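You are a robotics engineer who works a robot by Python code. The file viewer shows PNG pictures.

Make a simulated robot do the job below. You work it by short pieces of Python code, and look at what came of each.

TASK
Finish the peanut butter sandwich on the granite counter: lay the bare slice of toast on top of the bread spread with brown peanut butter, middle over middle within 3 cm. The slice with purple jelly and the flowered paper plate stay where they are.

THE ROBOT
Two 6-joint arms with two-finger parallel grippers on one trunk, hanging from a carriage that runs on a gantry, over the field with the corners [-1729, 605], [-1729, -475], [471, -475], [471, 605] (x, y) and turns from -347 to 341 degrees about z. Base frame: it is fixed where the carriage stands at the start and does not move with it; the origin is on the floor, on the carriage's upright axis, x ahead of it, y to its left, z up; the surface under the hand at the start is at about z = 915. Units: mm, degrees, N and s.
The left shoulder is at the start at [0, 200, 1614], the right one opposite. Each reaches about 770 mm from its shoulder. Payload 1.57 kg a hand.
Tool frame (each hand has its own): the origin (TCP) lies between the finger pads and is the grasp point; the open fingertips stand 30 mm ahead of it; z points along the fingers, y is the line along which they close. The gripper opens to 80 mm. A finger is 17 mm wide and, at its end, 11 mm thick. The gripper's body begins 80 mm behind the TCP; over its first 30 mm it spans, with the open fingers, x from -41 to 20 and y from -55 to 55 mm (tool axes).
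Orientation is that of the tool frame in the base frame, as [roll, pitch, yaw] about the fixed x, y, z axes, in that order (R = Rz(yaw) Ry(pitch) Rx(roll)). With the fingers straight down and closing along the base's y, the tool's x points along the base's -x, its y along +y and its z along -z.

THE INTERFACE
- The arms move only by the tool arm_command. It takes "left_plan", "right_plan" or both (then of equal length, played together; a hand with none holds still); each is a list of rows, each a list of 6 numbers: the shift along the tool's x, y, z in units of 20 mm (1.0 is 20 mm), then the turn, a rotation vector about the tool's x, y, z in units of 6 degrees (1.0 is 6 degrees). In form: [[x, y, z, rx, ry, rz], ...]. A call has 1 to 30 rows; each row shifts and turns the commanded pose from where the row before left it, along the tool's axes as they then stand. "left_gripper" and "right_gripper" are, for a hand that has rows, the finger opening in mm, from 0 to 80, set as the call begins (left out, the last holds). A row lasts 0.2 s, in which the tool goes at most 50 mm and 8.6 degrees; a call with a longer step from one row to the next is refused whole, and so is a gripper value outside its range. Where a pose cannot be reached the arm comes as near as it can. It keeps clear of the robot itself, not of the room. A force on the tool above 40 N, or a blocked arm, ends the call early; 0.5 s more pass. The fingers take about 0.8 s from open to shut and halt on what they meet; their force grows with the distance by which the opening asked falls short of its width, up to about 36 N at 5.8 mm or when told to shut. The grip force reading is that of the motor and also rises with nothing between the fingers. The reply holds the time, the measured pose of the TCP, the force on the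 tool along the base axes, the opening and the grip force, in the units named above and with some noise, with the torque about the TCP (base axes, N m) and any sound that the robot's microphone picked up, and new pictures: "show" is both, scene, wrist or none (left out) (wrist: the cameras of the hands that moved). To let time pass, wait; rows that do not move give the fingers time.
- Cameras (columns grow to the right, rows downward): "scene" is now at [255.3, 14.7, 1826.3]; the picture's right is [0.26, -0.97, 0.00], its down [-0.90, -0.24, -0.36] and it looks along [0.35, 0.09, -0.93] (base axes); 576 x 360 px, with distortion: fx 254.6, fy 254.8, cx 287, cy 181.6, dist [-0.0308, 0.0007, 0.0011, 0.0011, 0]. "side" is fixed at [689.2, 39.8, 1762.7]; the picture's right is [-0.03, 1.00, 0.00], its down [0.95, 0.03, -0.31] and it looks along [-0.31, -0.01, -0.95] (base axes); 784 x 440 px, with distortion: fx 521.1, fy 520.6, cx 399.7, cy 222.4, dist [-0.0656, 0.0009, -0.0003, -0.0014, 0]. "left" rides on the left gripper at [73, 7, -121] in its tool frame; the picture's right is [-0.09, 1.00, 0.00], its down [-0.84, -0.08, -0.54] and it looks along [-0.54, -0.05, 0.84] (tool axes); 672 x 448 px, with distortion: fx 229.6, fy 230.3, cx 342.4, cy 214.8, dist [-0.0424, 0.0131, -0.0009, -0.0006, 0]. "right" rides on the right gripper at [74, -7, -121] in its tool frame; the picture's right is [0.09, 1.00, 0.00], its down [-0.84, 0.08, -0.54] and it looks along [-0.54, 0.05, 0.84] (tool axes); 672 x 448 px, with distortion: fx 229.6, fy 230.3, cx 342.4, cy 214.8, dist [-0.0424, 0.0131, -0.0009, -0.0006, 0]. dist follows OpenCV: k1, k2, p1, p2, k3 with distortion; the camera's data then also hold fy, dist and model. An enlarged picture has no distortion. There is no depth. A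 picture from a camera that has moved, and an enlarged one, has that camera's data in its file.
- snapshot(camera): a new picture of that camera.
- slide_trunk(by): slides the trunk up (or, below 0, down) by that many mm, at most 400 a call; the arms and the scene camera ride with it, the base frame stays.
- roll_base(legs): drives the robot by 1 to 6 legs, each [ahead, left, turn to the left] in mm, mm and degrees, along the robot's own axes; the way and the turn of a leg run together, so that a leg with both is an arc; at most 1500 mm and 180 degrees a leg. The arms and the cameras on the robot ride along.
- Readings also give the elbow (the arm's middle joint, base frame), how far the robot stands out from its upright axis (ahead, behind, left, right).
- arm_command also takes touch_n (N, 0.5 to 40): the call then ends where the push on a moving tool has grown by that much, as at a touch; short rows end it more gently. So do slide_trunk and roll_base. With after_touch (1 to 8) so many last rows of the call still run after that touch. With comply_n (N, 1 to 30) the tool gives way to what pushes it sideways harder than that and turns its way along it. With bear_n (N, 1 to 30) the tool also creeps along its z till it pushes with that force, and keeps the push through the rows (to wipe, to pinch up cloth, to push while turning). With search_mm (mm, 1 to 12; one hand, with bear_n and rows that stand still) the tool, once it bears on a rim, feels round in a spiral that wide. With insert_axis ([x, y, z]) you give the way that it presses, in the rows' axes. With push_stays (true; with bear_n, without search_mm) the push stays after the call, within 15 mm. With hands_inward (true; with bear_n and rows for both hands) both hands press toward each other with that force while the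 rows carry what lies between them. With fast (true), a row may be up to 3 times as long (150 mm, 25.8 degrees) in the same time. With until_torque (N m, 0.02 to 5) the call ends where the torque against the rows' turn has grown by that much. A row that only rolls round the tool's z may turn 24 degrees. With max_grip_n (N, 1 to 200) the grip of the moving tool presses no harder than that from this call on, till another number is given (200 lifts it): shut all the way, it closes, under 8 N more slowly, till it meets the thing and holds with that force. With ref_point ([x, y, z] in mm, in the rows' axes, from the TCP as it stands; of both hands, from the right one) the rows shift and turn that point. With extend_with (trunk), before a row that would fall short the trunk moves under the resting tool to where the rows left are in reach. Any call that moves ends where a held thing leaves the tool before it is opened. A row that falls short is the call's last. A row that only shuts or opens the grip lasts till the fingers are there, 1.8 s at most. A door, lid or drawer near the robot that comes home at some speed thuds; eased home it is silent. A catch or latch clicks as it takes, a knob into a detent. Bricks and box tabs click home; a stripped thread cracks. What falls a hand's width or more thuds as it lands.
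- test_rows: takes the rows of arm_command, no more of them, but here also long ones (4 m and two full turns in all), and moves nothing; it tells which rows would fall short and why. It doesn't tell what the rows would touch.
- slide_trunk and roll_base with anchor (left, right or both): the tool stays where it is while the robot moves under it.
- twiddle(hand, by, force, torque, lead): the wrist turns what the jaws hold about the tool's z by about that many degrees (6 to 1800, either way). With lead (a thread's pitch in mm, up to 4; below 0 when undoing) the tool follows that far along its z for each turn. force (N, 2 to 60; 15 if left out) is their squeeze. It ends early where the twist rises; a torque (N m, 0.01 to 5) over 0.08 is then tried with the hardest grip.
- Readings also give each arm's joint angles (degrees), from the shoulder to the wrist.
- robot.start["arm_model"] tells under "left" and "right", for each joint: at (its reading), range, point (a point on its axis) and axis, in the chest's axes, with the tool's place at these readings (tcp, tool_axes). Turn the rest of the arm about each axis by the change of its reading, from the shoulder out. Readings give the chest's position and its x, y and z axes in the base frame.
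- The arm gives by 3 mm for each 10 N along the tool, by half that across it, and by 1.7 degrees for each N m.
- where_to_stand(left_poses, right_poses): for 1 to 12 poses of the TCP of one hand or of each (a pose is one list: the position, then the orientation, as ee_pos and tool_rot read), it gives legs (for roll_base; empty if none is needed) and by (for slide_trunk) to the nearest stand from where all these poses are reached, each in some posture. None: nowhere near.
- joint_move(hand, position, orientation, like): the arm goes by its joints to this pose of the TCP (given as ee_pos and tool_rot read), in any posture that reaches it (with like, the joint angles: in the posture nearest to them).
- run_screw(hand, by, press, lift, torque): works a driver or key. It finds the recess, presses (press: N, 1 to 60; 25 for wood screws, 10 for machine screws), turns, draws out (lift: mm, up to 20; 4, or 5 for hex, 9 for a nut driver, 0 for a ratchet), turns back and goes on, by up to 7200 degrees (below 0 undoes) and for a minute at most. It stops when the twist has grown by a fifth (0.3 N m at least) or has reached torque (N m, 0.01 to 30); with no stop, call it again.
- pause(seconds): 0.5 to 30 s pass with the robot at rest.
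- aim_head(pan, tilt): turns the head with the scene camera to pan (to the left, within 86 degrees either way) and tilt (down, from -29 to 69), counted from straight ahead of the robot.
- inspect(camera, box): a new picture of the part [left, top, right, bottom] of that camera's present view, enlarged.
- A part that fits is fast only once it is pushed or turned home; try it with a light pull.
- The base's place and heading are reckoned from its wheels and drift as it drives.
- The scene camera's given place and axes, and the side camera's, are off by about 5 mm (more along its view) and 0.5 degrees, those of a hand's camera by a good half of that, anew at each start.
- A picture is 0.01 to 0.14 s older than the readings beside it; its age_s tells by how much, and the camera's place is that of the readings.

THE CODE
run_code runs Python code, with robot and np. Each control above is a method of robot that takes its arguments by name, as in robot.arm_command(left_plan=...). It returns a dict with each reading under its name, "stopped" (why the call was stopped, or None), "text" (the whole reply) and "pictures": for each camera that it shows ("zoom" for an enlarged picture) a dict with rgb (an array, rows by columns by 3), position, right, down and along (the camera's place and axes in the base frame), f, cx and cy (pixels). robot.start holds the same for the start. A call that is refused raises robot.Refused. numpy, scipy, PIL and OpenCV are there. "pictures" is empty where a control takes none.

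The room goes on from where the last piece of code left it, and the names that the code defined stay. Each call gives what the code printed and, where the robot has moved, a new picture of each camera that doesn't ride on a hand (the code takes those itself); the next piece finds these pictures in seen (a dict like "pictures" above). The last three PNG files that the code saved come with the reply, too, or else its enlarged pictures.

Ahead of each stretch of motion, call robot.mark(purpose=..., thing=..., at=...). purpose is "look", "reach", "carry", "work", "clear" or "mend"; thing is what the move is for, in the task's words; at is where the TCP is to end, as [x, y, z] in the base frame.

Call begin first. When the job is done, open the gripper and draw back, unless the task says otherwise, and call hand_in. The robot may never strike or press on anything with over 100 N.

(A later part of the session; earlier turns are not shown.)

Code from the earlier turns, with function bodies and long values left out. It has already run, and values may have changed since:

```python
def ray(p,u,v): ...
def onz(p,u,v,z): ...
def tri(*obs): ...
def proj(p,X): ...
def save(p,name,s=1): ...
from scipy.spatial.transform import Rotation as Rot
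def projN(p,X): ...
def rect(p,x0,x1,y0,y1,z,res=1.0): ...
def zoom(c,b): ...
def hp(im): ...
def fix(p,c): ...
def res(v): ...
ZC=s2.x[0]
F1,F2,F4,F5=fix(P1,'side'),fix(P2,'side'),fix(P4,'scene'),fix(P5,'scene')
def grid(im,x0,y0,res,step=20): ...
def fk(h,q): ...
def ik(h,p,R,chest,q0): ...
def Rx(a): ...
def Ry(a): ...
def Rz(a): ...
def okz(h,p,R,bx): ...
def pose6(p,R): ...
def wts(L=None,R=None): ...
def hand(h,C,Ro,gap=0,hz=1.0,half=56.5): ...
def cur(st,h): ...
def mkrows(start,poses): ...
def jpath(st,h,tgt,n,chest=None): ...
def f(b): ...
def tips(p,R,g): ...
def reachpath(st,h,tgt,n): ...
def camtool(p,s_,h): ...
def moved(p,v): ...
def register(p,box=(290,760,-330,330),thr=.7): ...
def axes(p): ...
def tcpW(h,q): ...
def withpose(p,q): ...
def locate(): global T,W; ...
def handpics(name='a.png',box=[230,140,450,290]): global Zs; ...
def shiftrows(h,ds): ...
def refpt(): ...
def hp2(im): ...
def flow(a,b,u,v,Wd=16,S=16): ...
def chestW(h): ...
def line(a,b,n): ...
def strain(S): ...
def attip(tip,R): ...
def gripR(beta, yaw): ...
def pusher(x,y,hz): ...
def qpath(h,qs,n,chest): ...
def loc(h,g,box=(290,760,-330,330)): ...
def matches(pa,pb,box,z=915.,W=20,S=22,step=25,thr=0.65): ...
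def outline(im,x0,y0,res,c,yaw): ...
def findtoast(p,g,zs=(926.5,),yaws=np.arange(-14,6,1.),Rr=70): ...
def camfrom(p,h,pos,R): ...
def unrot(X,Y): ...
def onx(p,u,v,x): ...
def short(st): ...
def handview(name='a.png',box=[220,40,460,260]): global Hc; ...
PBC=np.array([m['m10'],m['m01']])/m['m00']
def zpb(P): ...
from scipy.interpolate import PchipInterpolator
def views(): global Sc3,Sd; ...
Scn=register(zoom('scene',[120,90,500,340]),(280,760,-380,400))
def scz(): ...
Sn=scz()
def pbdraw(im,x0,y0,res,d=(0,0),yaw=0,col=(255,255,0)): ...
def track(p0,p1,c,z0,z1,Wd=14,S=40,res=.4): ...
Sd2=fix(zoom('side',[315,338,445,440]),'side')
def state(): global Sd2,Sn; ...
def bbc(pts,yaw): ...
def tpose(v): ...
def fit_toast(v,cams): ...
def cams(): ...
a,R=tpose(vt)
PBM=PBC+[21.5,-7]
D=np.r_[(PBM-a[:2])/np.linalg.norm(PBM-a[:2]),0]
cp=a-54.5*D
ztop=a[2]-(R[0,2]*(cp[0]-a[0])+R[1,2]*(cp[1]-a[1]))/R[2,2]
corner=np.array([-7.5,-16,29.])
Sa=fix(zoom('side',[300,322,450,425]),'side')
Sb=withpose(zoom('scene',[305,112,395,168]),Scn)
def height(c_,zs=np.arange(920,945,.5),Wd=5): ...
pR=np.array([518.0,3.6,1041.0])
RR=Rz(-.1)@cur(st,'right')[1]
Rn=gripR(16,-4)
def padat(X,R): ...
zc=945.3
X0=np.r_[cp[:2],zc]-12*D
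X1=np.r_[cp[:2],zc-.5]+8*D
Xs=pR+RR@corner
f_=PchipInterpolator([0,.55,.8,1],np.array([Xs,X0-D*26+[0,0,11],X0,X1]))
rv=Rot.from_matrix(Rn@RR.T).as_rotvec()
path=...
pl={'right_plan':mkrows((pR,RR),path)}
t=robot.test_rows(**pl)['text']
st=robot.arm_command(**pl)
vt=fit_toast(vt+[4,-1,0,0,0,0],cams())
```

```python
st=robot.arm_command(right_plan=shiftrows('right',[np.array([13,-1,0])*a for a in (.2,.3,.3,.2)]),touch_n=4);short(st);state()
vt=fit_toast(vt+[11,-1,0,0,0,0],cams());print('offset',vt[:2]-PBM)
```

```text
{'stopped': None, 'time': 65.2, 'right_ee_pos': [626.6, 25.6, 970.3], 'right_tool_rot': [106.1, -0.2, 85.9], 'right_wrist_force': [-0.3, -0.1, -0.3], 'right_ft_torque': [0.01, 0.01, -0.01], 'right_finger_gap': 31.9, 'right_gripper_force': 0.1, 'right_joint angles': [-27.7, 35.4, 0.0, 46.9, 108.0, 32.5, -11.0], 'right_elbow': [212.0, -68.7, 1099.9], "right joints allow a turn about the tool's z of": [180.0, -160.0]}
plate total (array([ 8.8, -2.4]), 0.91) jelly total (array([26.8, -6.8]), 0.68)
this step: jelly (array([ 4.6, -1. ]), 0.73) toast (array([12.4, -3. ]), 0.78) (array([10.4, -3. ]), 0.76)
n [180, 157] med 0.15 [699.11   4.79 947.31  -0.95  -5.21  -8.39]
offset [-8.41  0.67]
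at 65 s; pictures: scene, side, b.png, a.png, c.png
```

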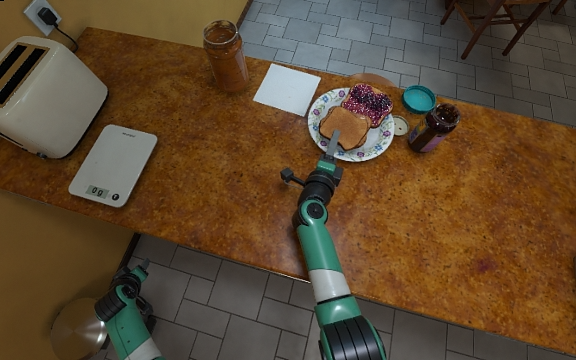

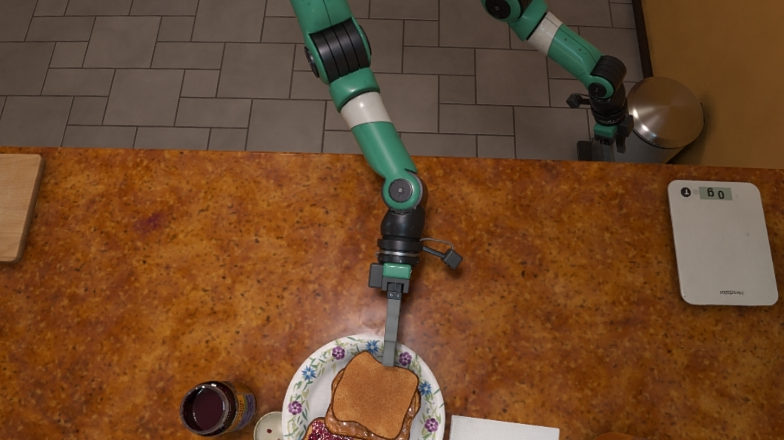

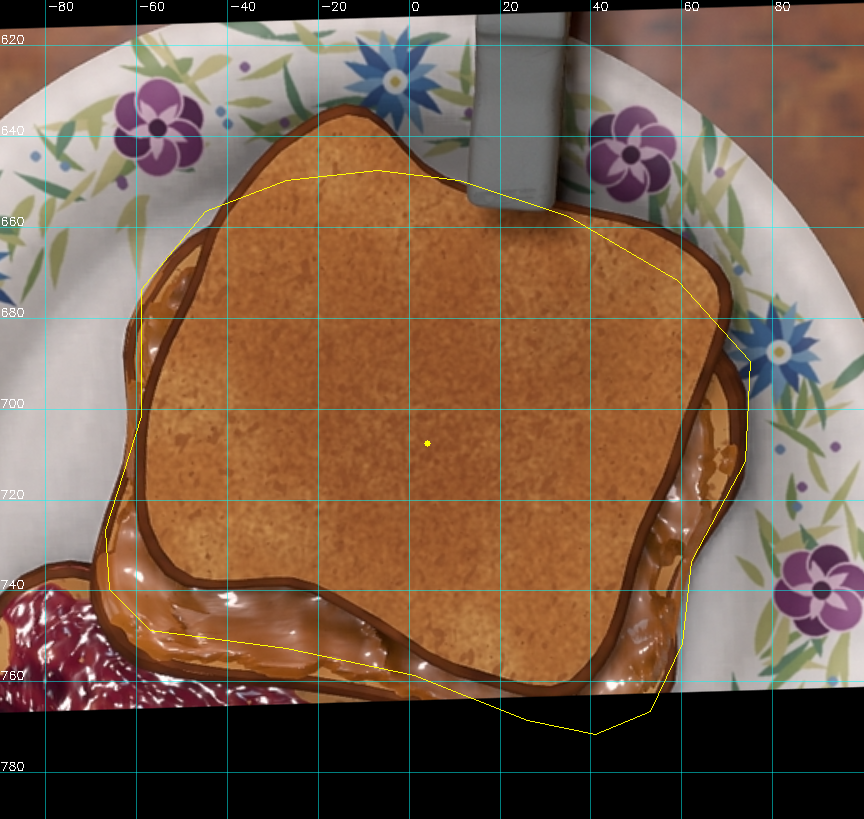

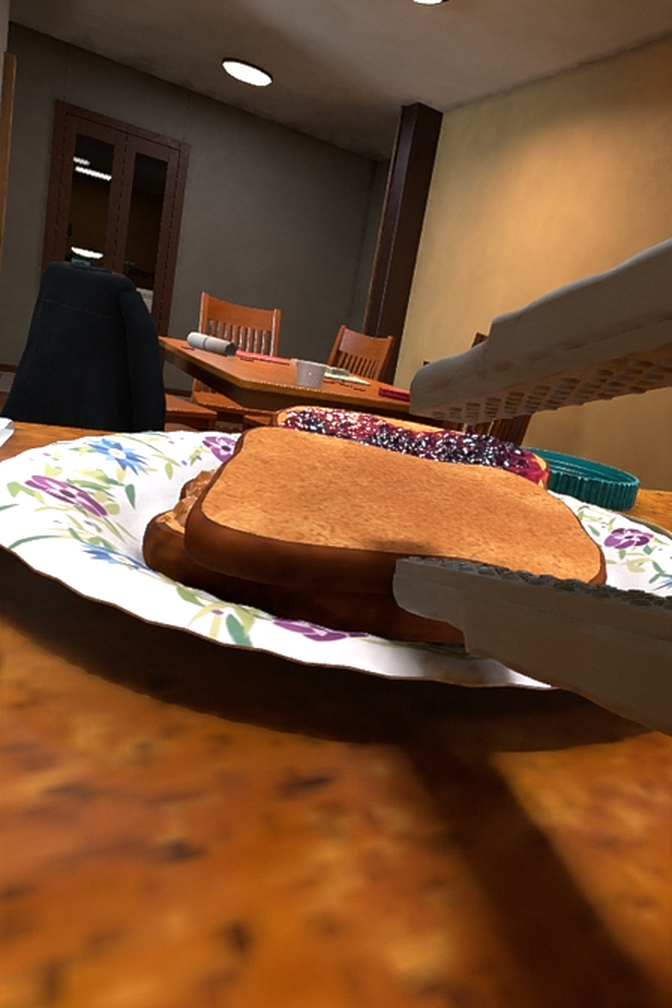

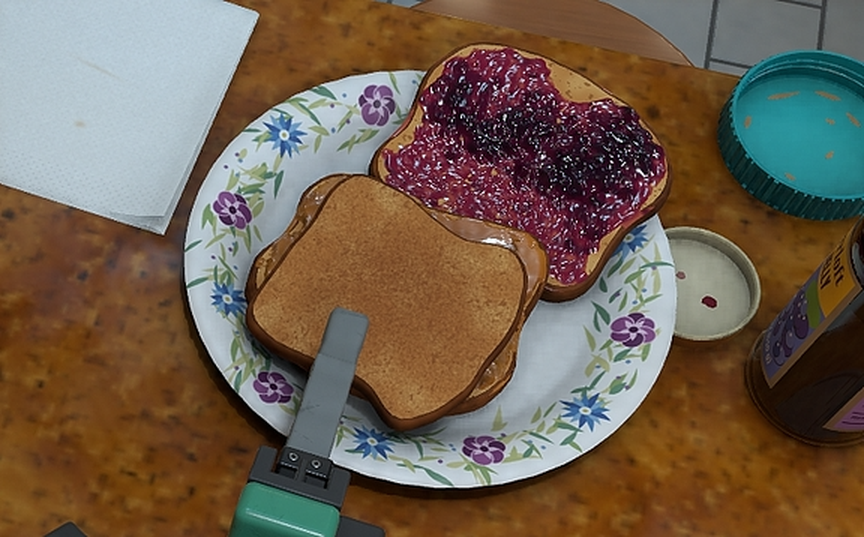

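```python
ds=[[-7,0,.5],[-15,0,4],[-24,0,15],[-28,0,22],[-24,0,20],[-12,0,10]]
pl={'right_plan':shiftrows('right',ds)};t=robot.test_rows(**pl)['text'];print(t);assert 'every row' in t
robot.mark(purpose='clear',thing='bare slice of toast',at=[516.,25.,1041.])
st=robot.arm_command(**pl);print(st['text']);state()
vt=fit_toast(vt,cams())
print('PB shift',[track(F2,Sd2,c_,933,933,Wd=7,S=34) for c_ in [(722,-55),(684,80)]])
for c_ in [(770,15),(750,-60),(790,-45),(800,-90)]:print('jelly',track(F5,Sn,c_,938,938))
dPB=np.array([26.5,-9]);print('offset',vt[:2]-PBC-dPB)
im=pbdraw(grid(rect(Sd2,610,790,-90,100,934,.22),610,-90,.22),610,-90,.22,dPB)
save(outline(im,610,-90,.22,vt[:2],vt[5]),'b.png');handview('a.png',[260,30,410,230])
```

```text
every row is in reach
time: 66.9
left_ee_pos: [187.2, 497.8, 741.5]
left_tool_rot: [179.9, 28.6, -121.4]
left_wrist_force: [-0.1, 0.6, 0.0]
left_ft_torque: [0.02, -0.01, -0.01]
left_finger_gap: 41.6
left_gripper_force: 0.1
left_joint angles: [58.1, -10.7, 0.0, 88.6, 0.0, -49.3, 0.0]
left_elbow: [14.6, 216.0, 1018.1]
right_ee_pos: [517.3, 22.1, 1042.1]
right_tool_rot: [106.3, 0.2, 86.0]
right_wrist_force: [-0.3, -0.5, 0.3]
right_ft_torque: [-0.01, 0.01, 0.0]
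right_finger_gap: 31.9
right_gripper_force: 0.1
right_joint angles: [-36.3, 14.4, 0.0, 99.7, 131.5, 56.6, -44.9]
right_elbow: [117.3, -97.6, 1036.3]
right joints allow a turn about the tool's z of: [210.0, -120.0]
trunk travel left (down, up): [-324.0, 312.0]
robot x, y, heading: [29.9, 36.3, 0.7]
stands out: [523.0, 94.0, 495.0, 288.0]
chest position: [29.2, 36.4, 1324.4]
chest axes: [[1.0, 0.0074, 0.0], [-0.0074, 1.0, 0.0], [0.0, 0.0, 1.0]]
head pan, tilt: [14.9, 68.8]
plate total (array([ 8.8, -2. ]), 0.91) jelly total (array([26.8, -6.8]), 0.68)
this step: jelly (array([0.2, 0. ]), 0.76) toast (array([-1. ,  0.4]), 0.98) (array([-0.8,  0.4]), 0.98)
n [180, 180] med 0.33 [698.16   4.94 947.8   -0.3   -5.22  -8.01]
PB shift [(array([28. , -8.8]), 0.68), (array([24.4, -8.4]), 0.85)]
jelly (array([26. , -6.4]), 0.66)
jelly (array([28.8, -6.8]), 0.52)
jelly (array([31.2, -7.2]), 0.44)
jelly (array([33.6, -9.2]), 0.41)
offset [-14.37   2.83]
at 67 s; pictures: scene, side, c.png, b.png, a.png
```

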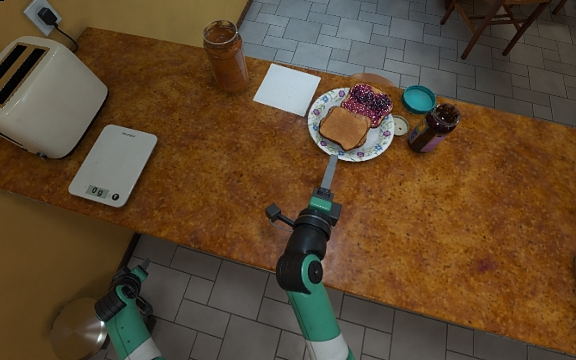

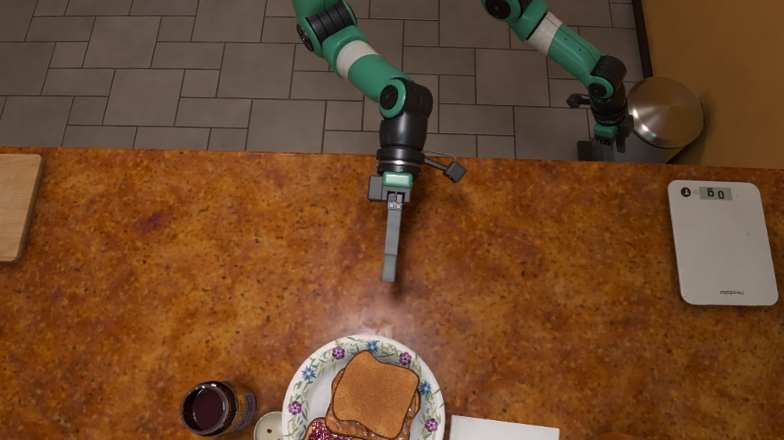

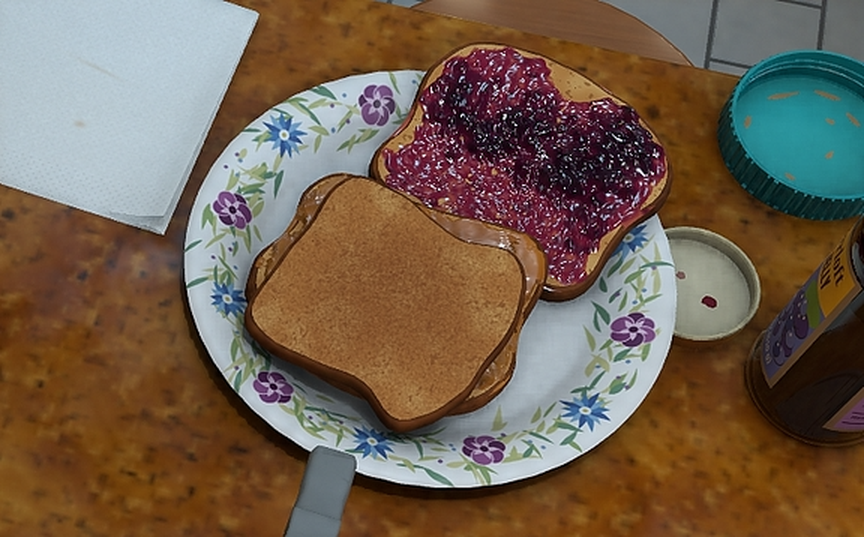

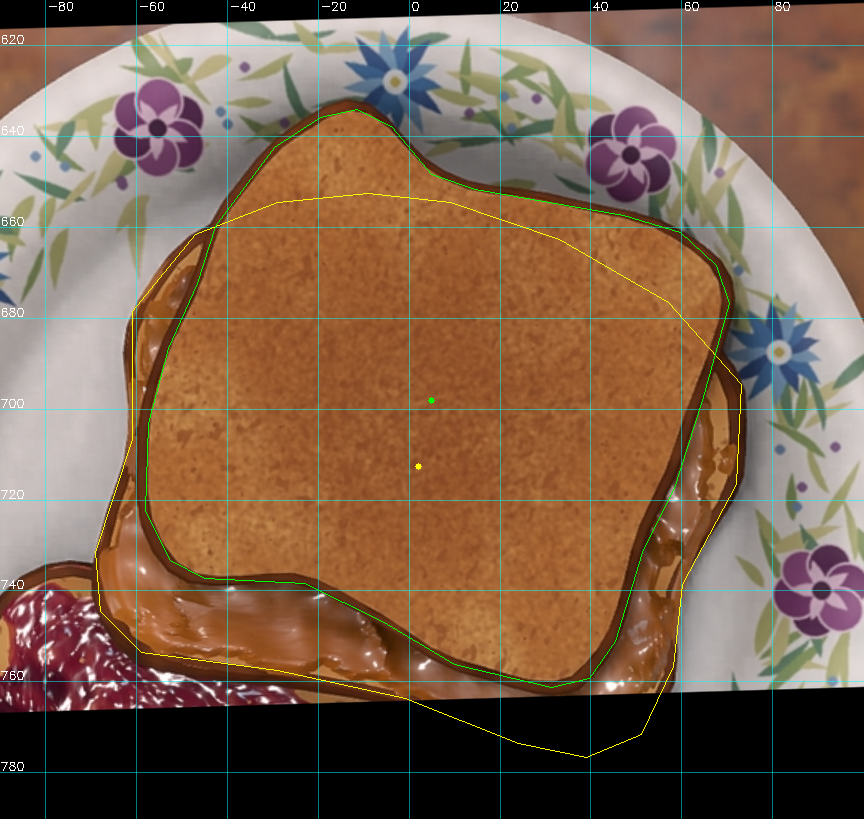

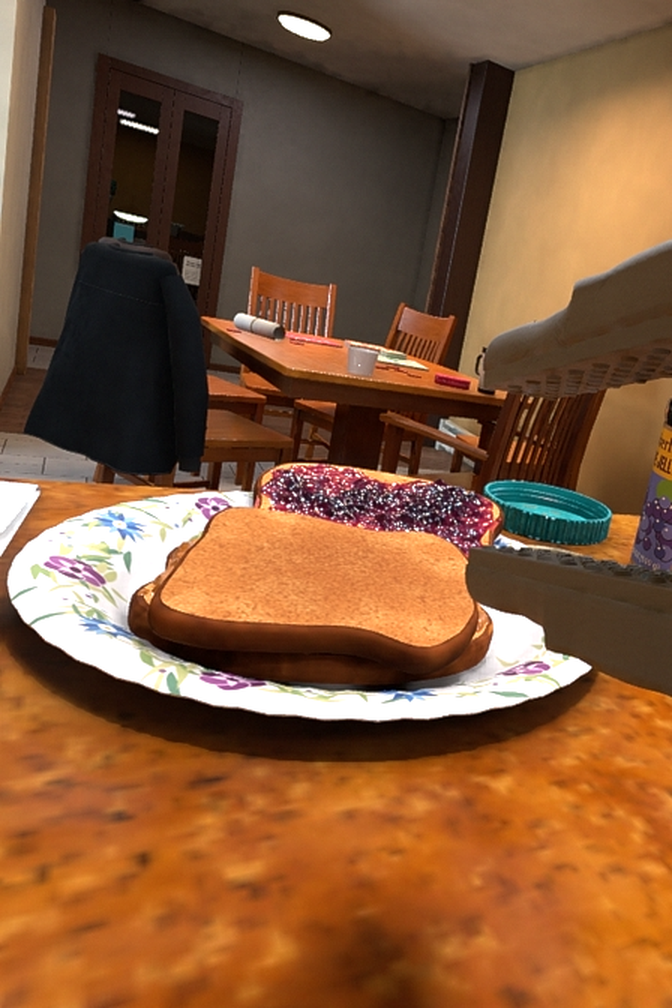

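```python
st=robot.pause(seconds=1.5);state();vt=fit_toast(vt,cams());print('offset',np.linalg.norm(vt[:2]-PBC-dPB))
```

```text
plate total (array([ 8.8, -2. ]), 0.91) jelly total (array([26.8, -6.8]), 0.68)
this step: jelly (array([0., 0.]), 0.91) toast (array([0., 0.]), 0.99) (array([0., 0.]), 0.99)
n [180, 180] med 0.37 [698.19   4.96 947.58  -0.06  -4.79  -8.02]
offset 14.613086522177555
at 68 s; pictures: scene, side, b.png, a.png, c.png
```

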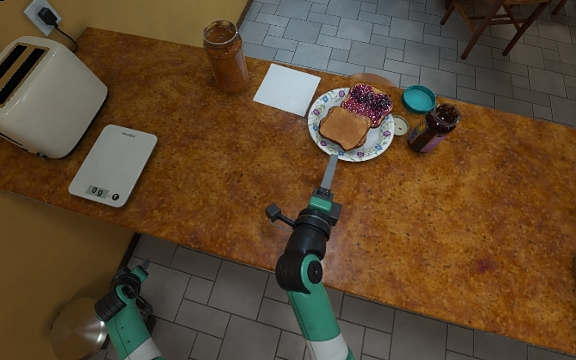

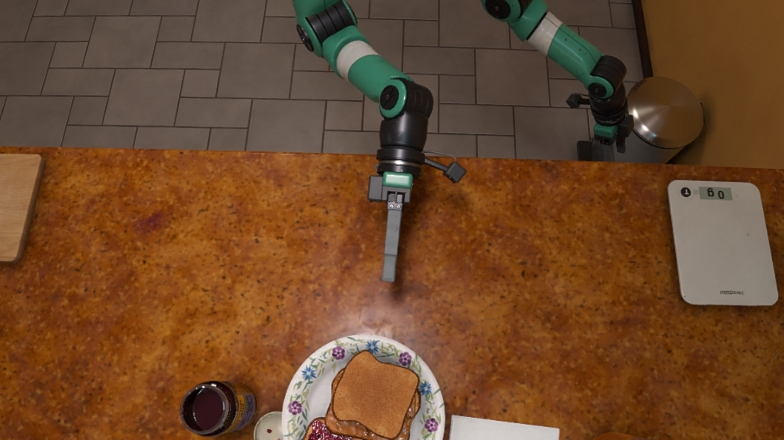

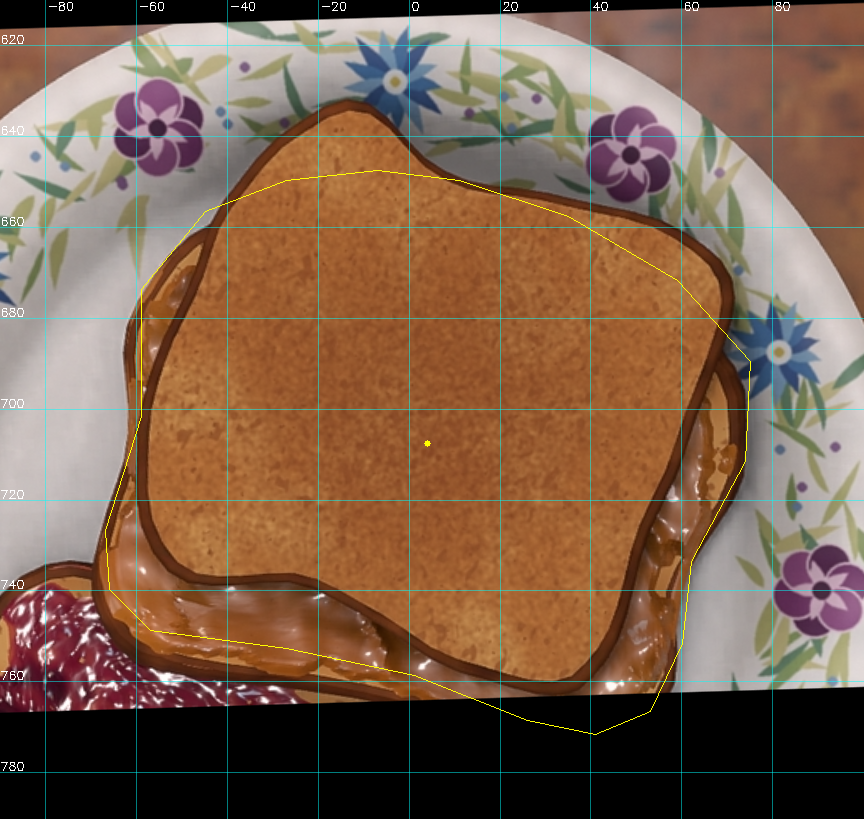

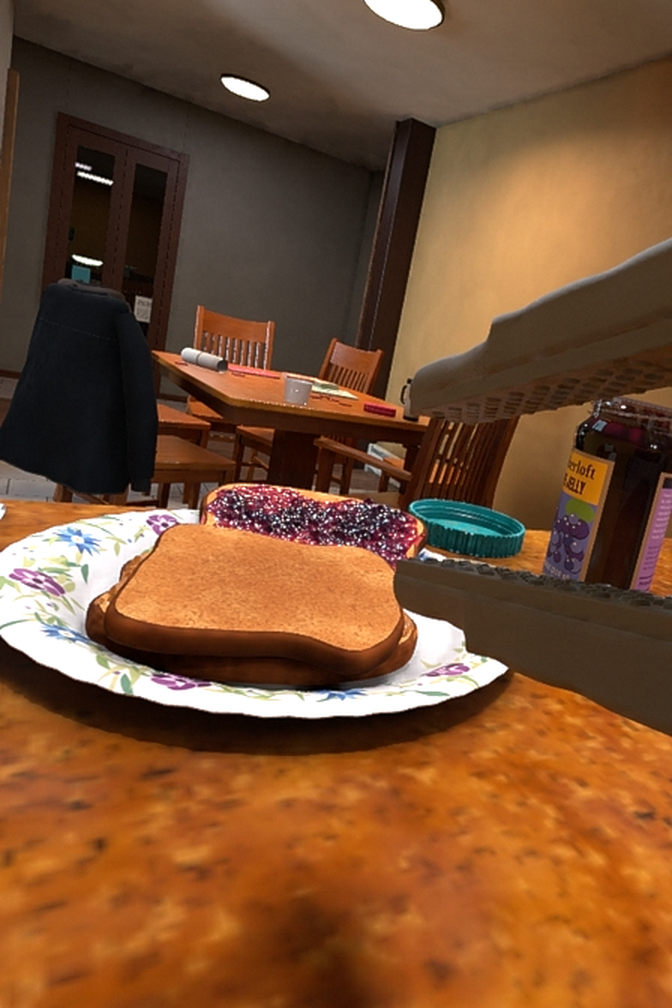

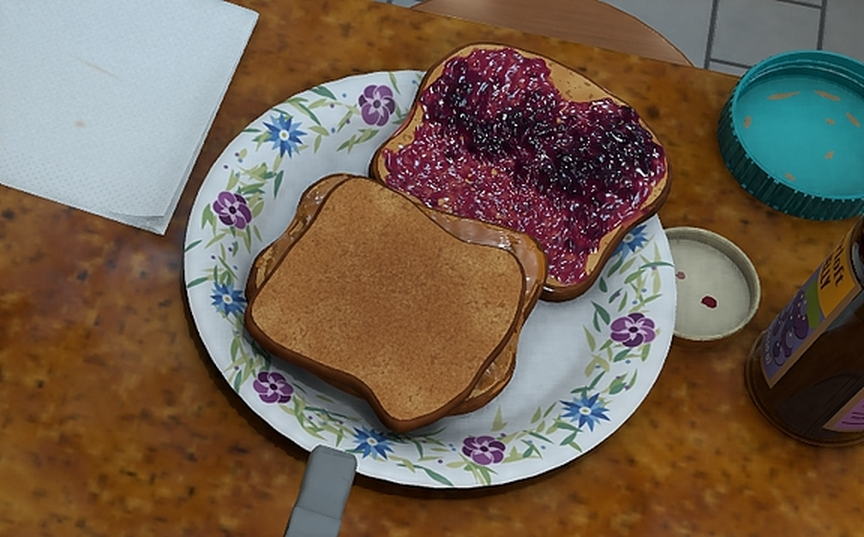

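Request:
hand_in()

```text
Handed in.
```

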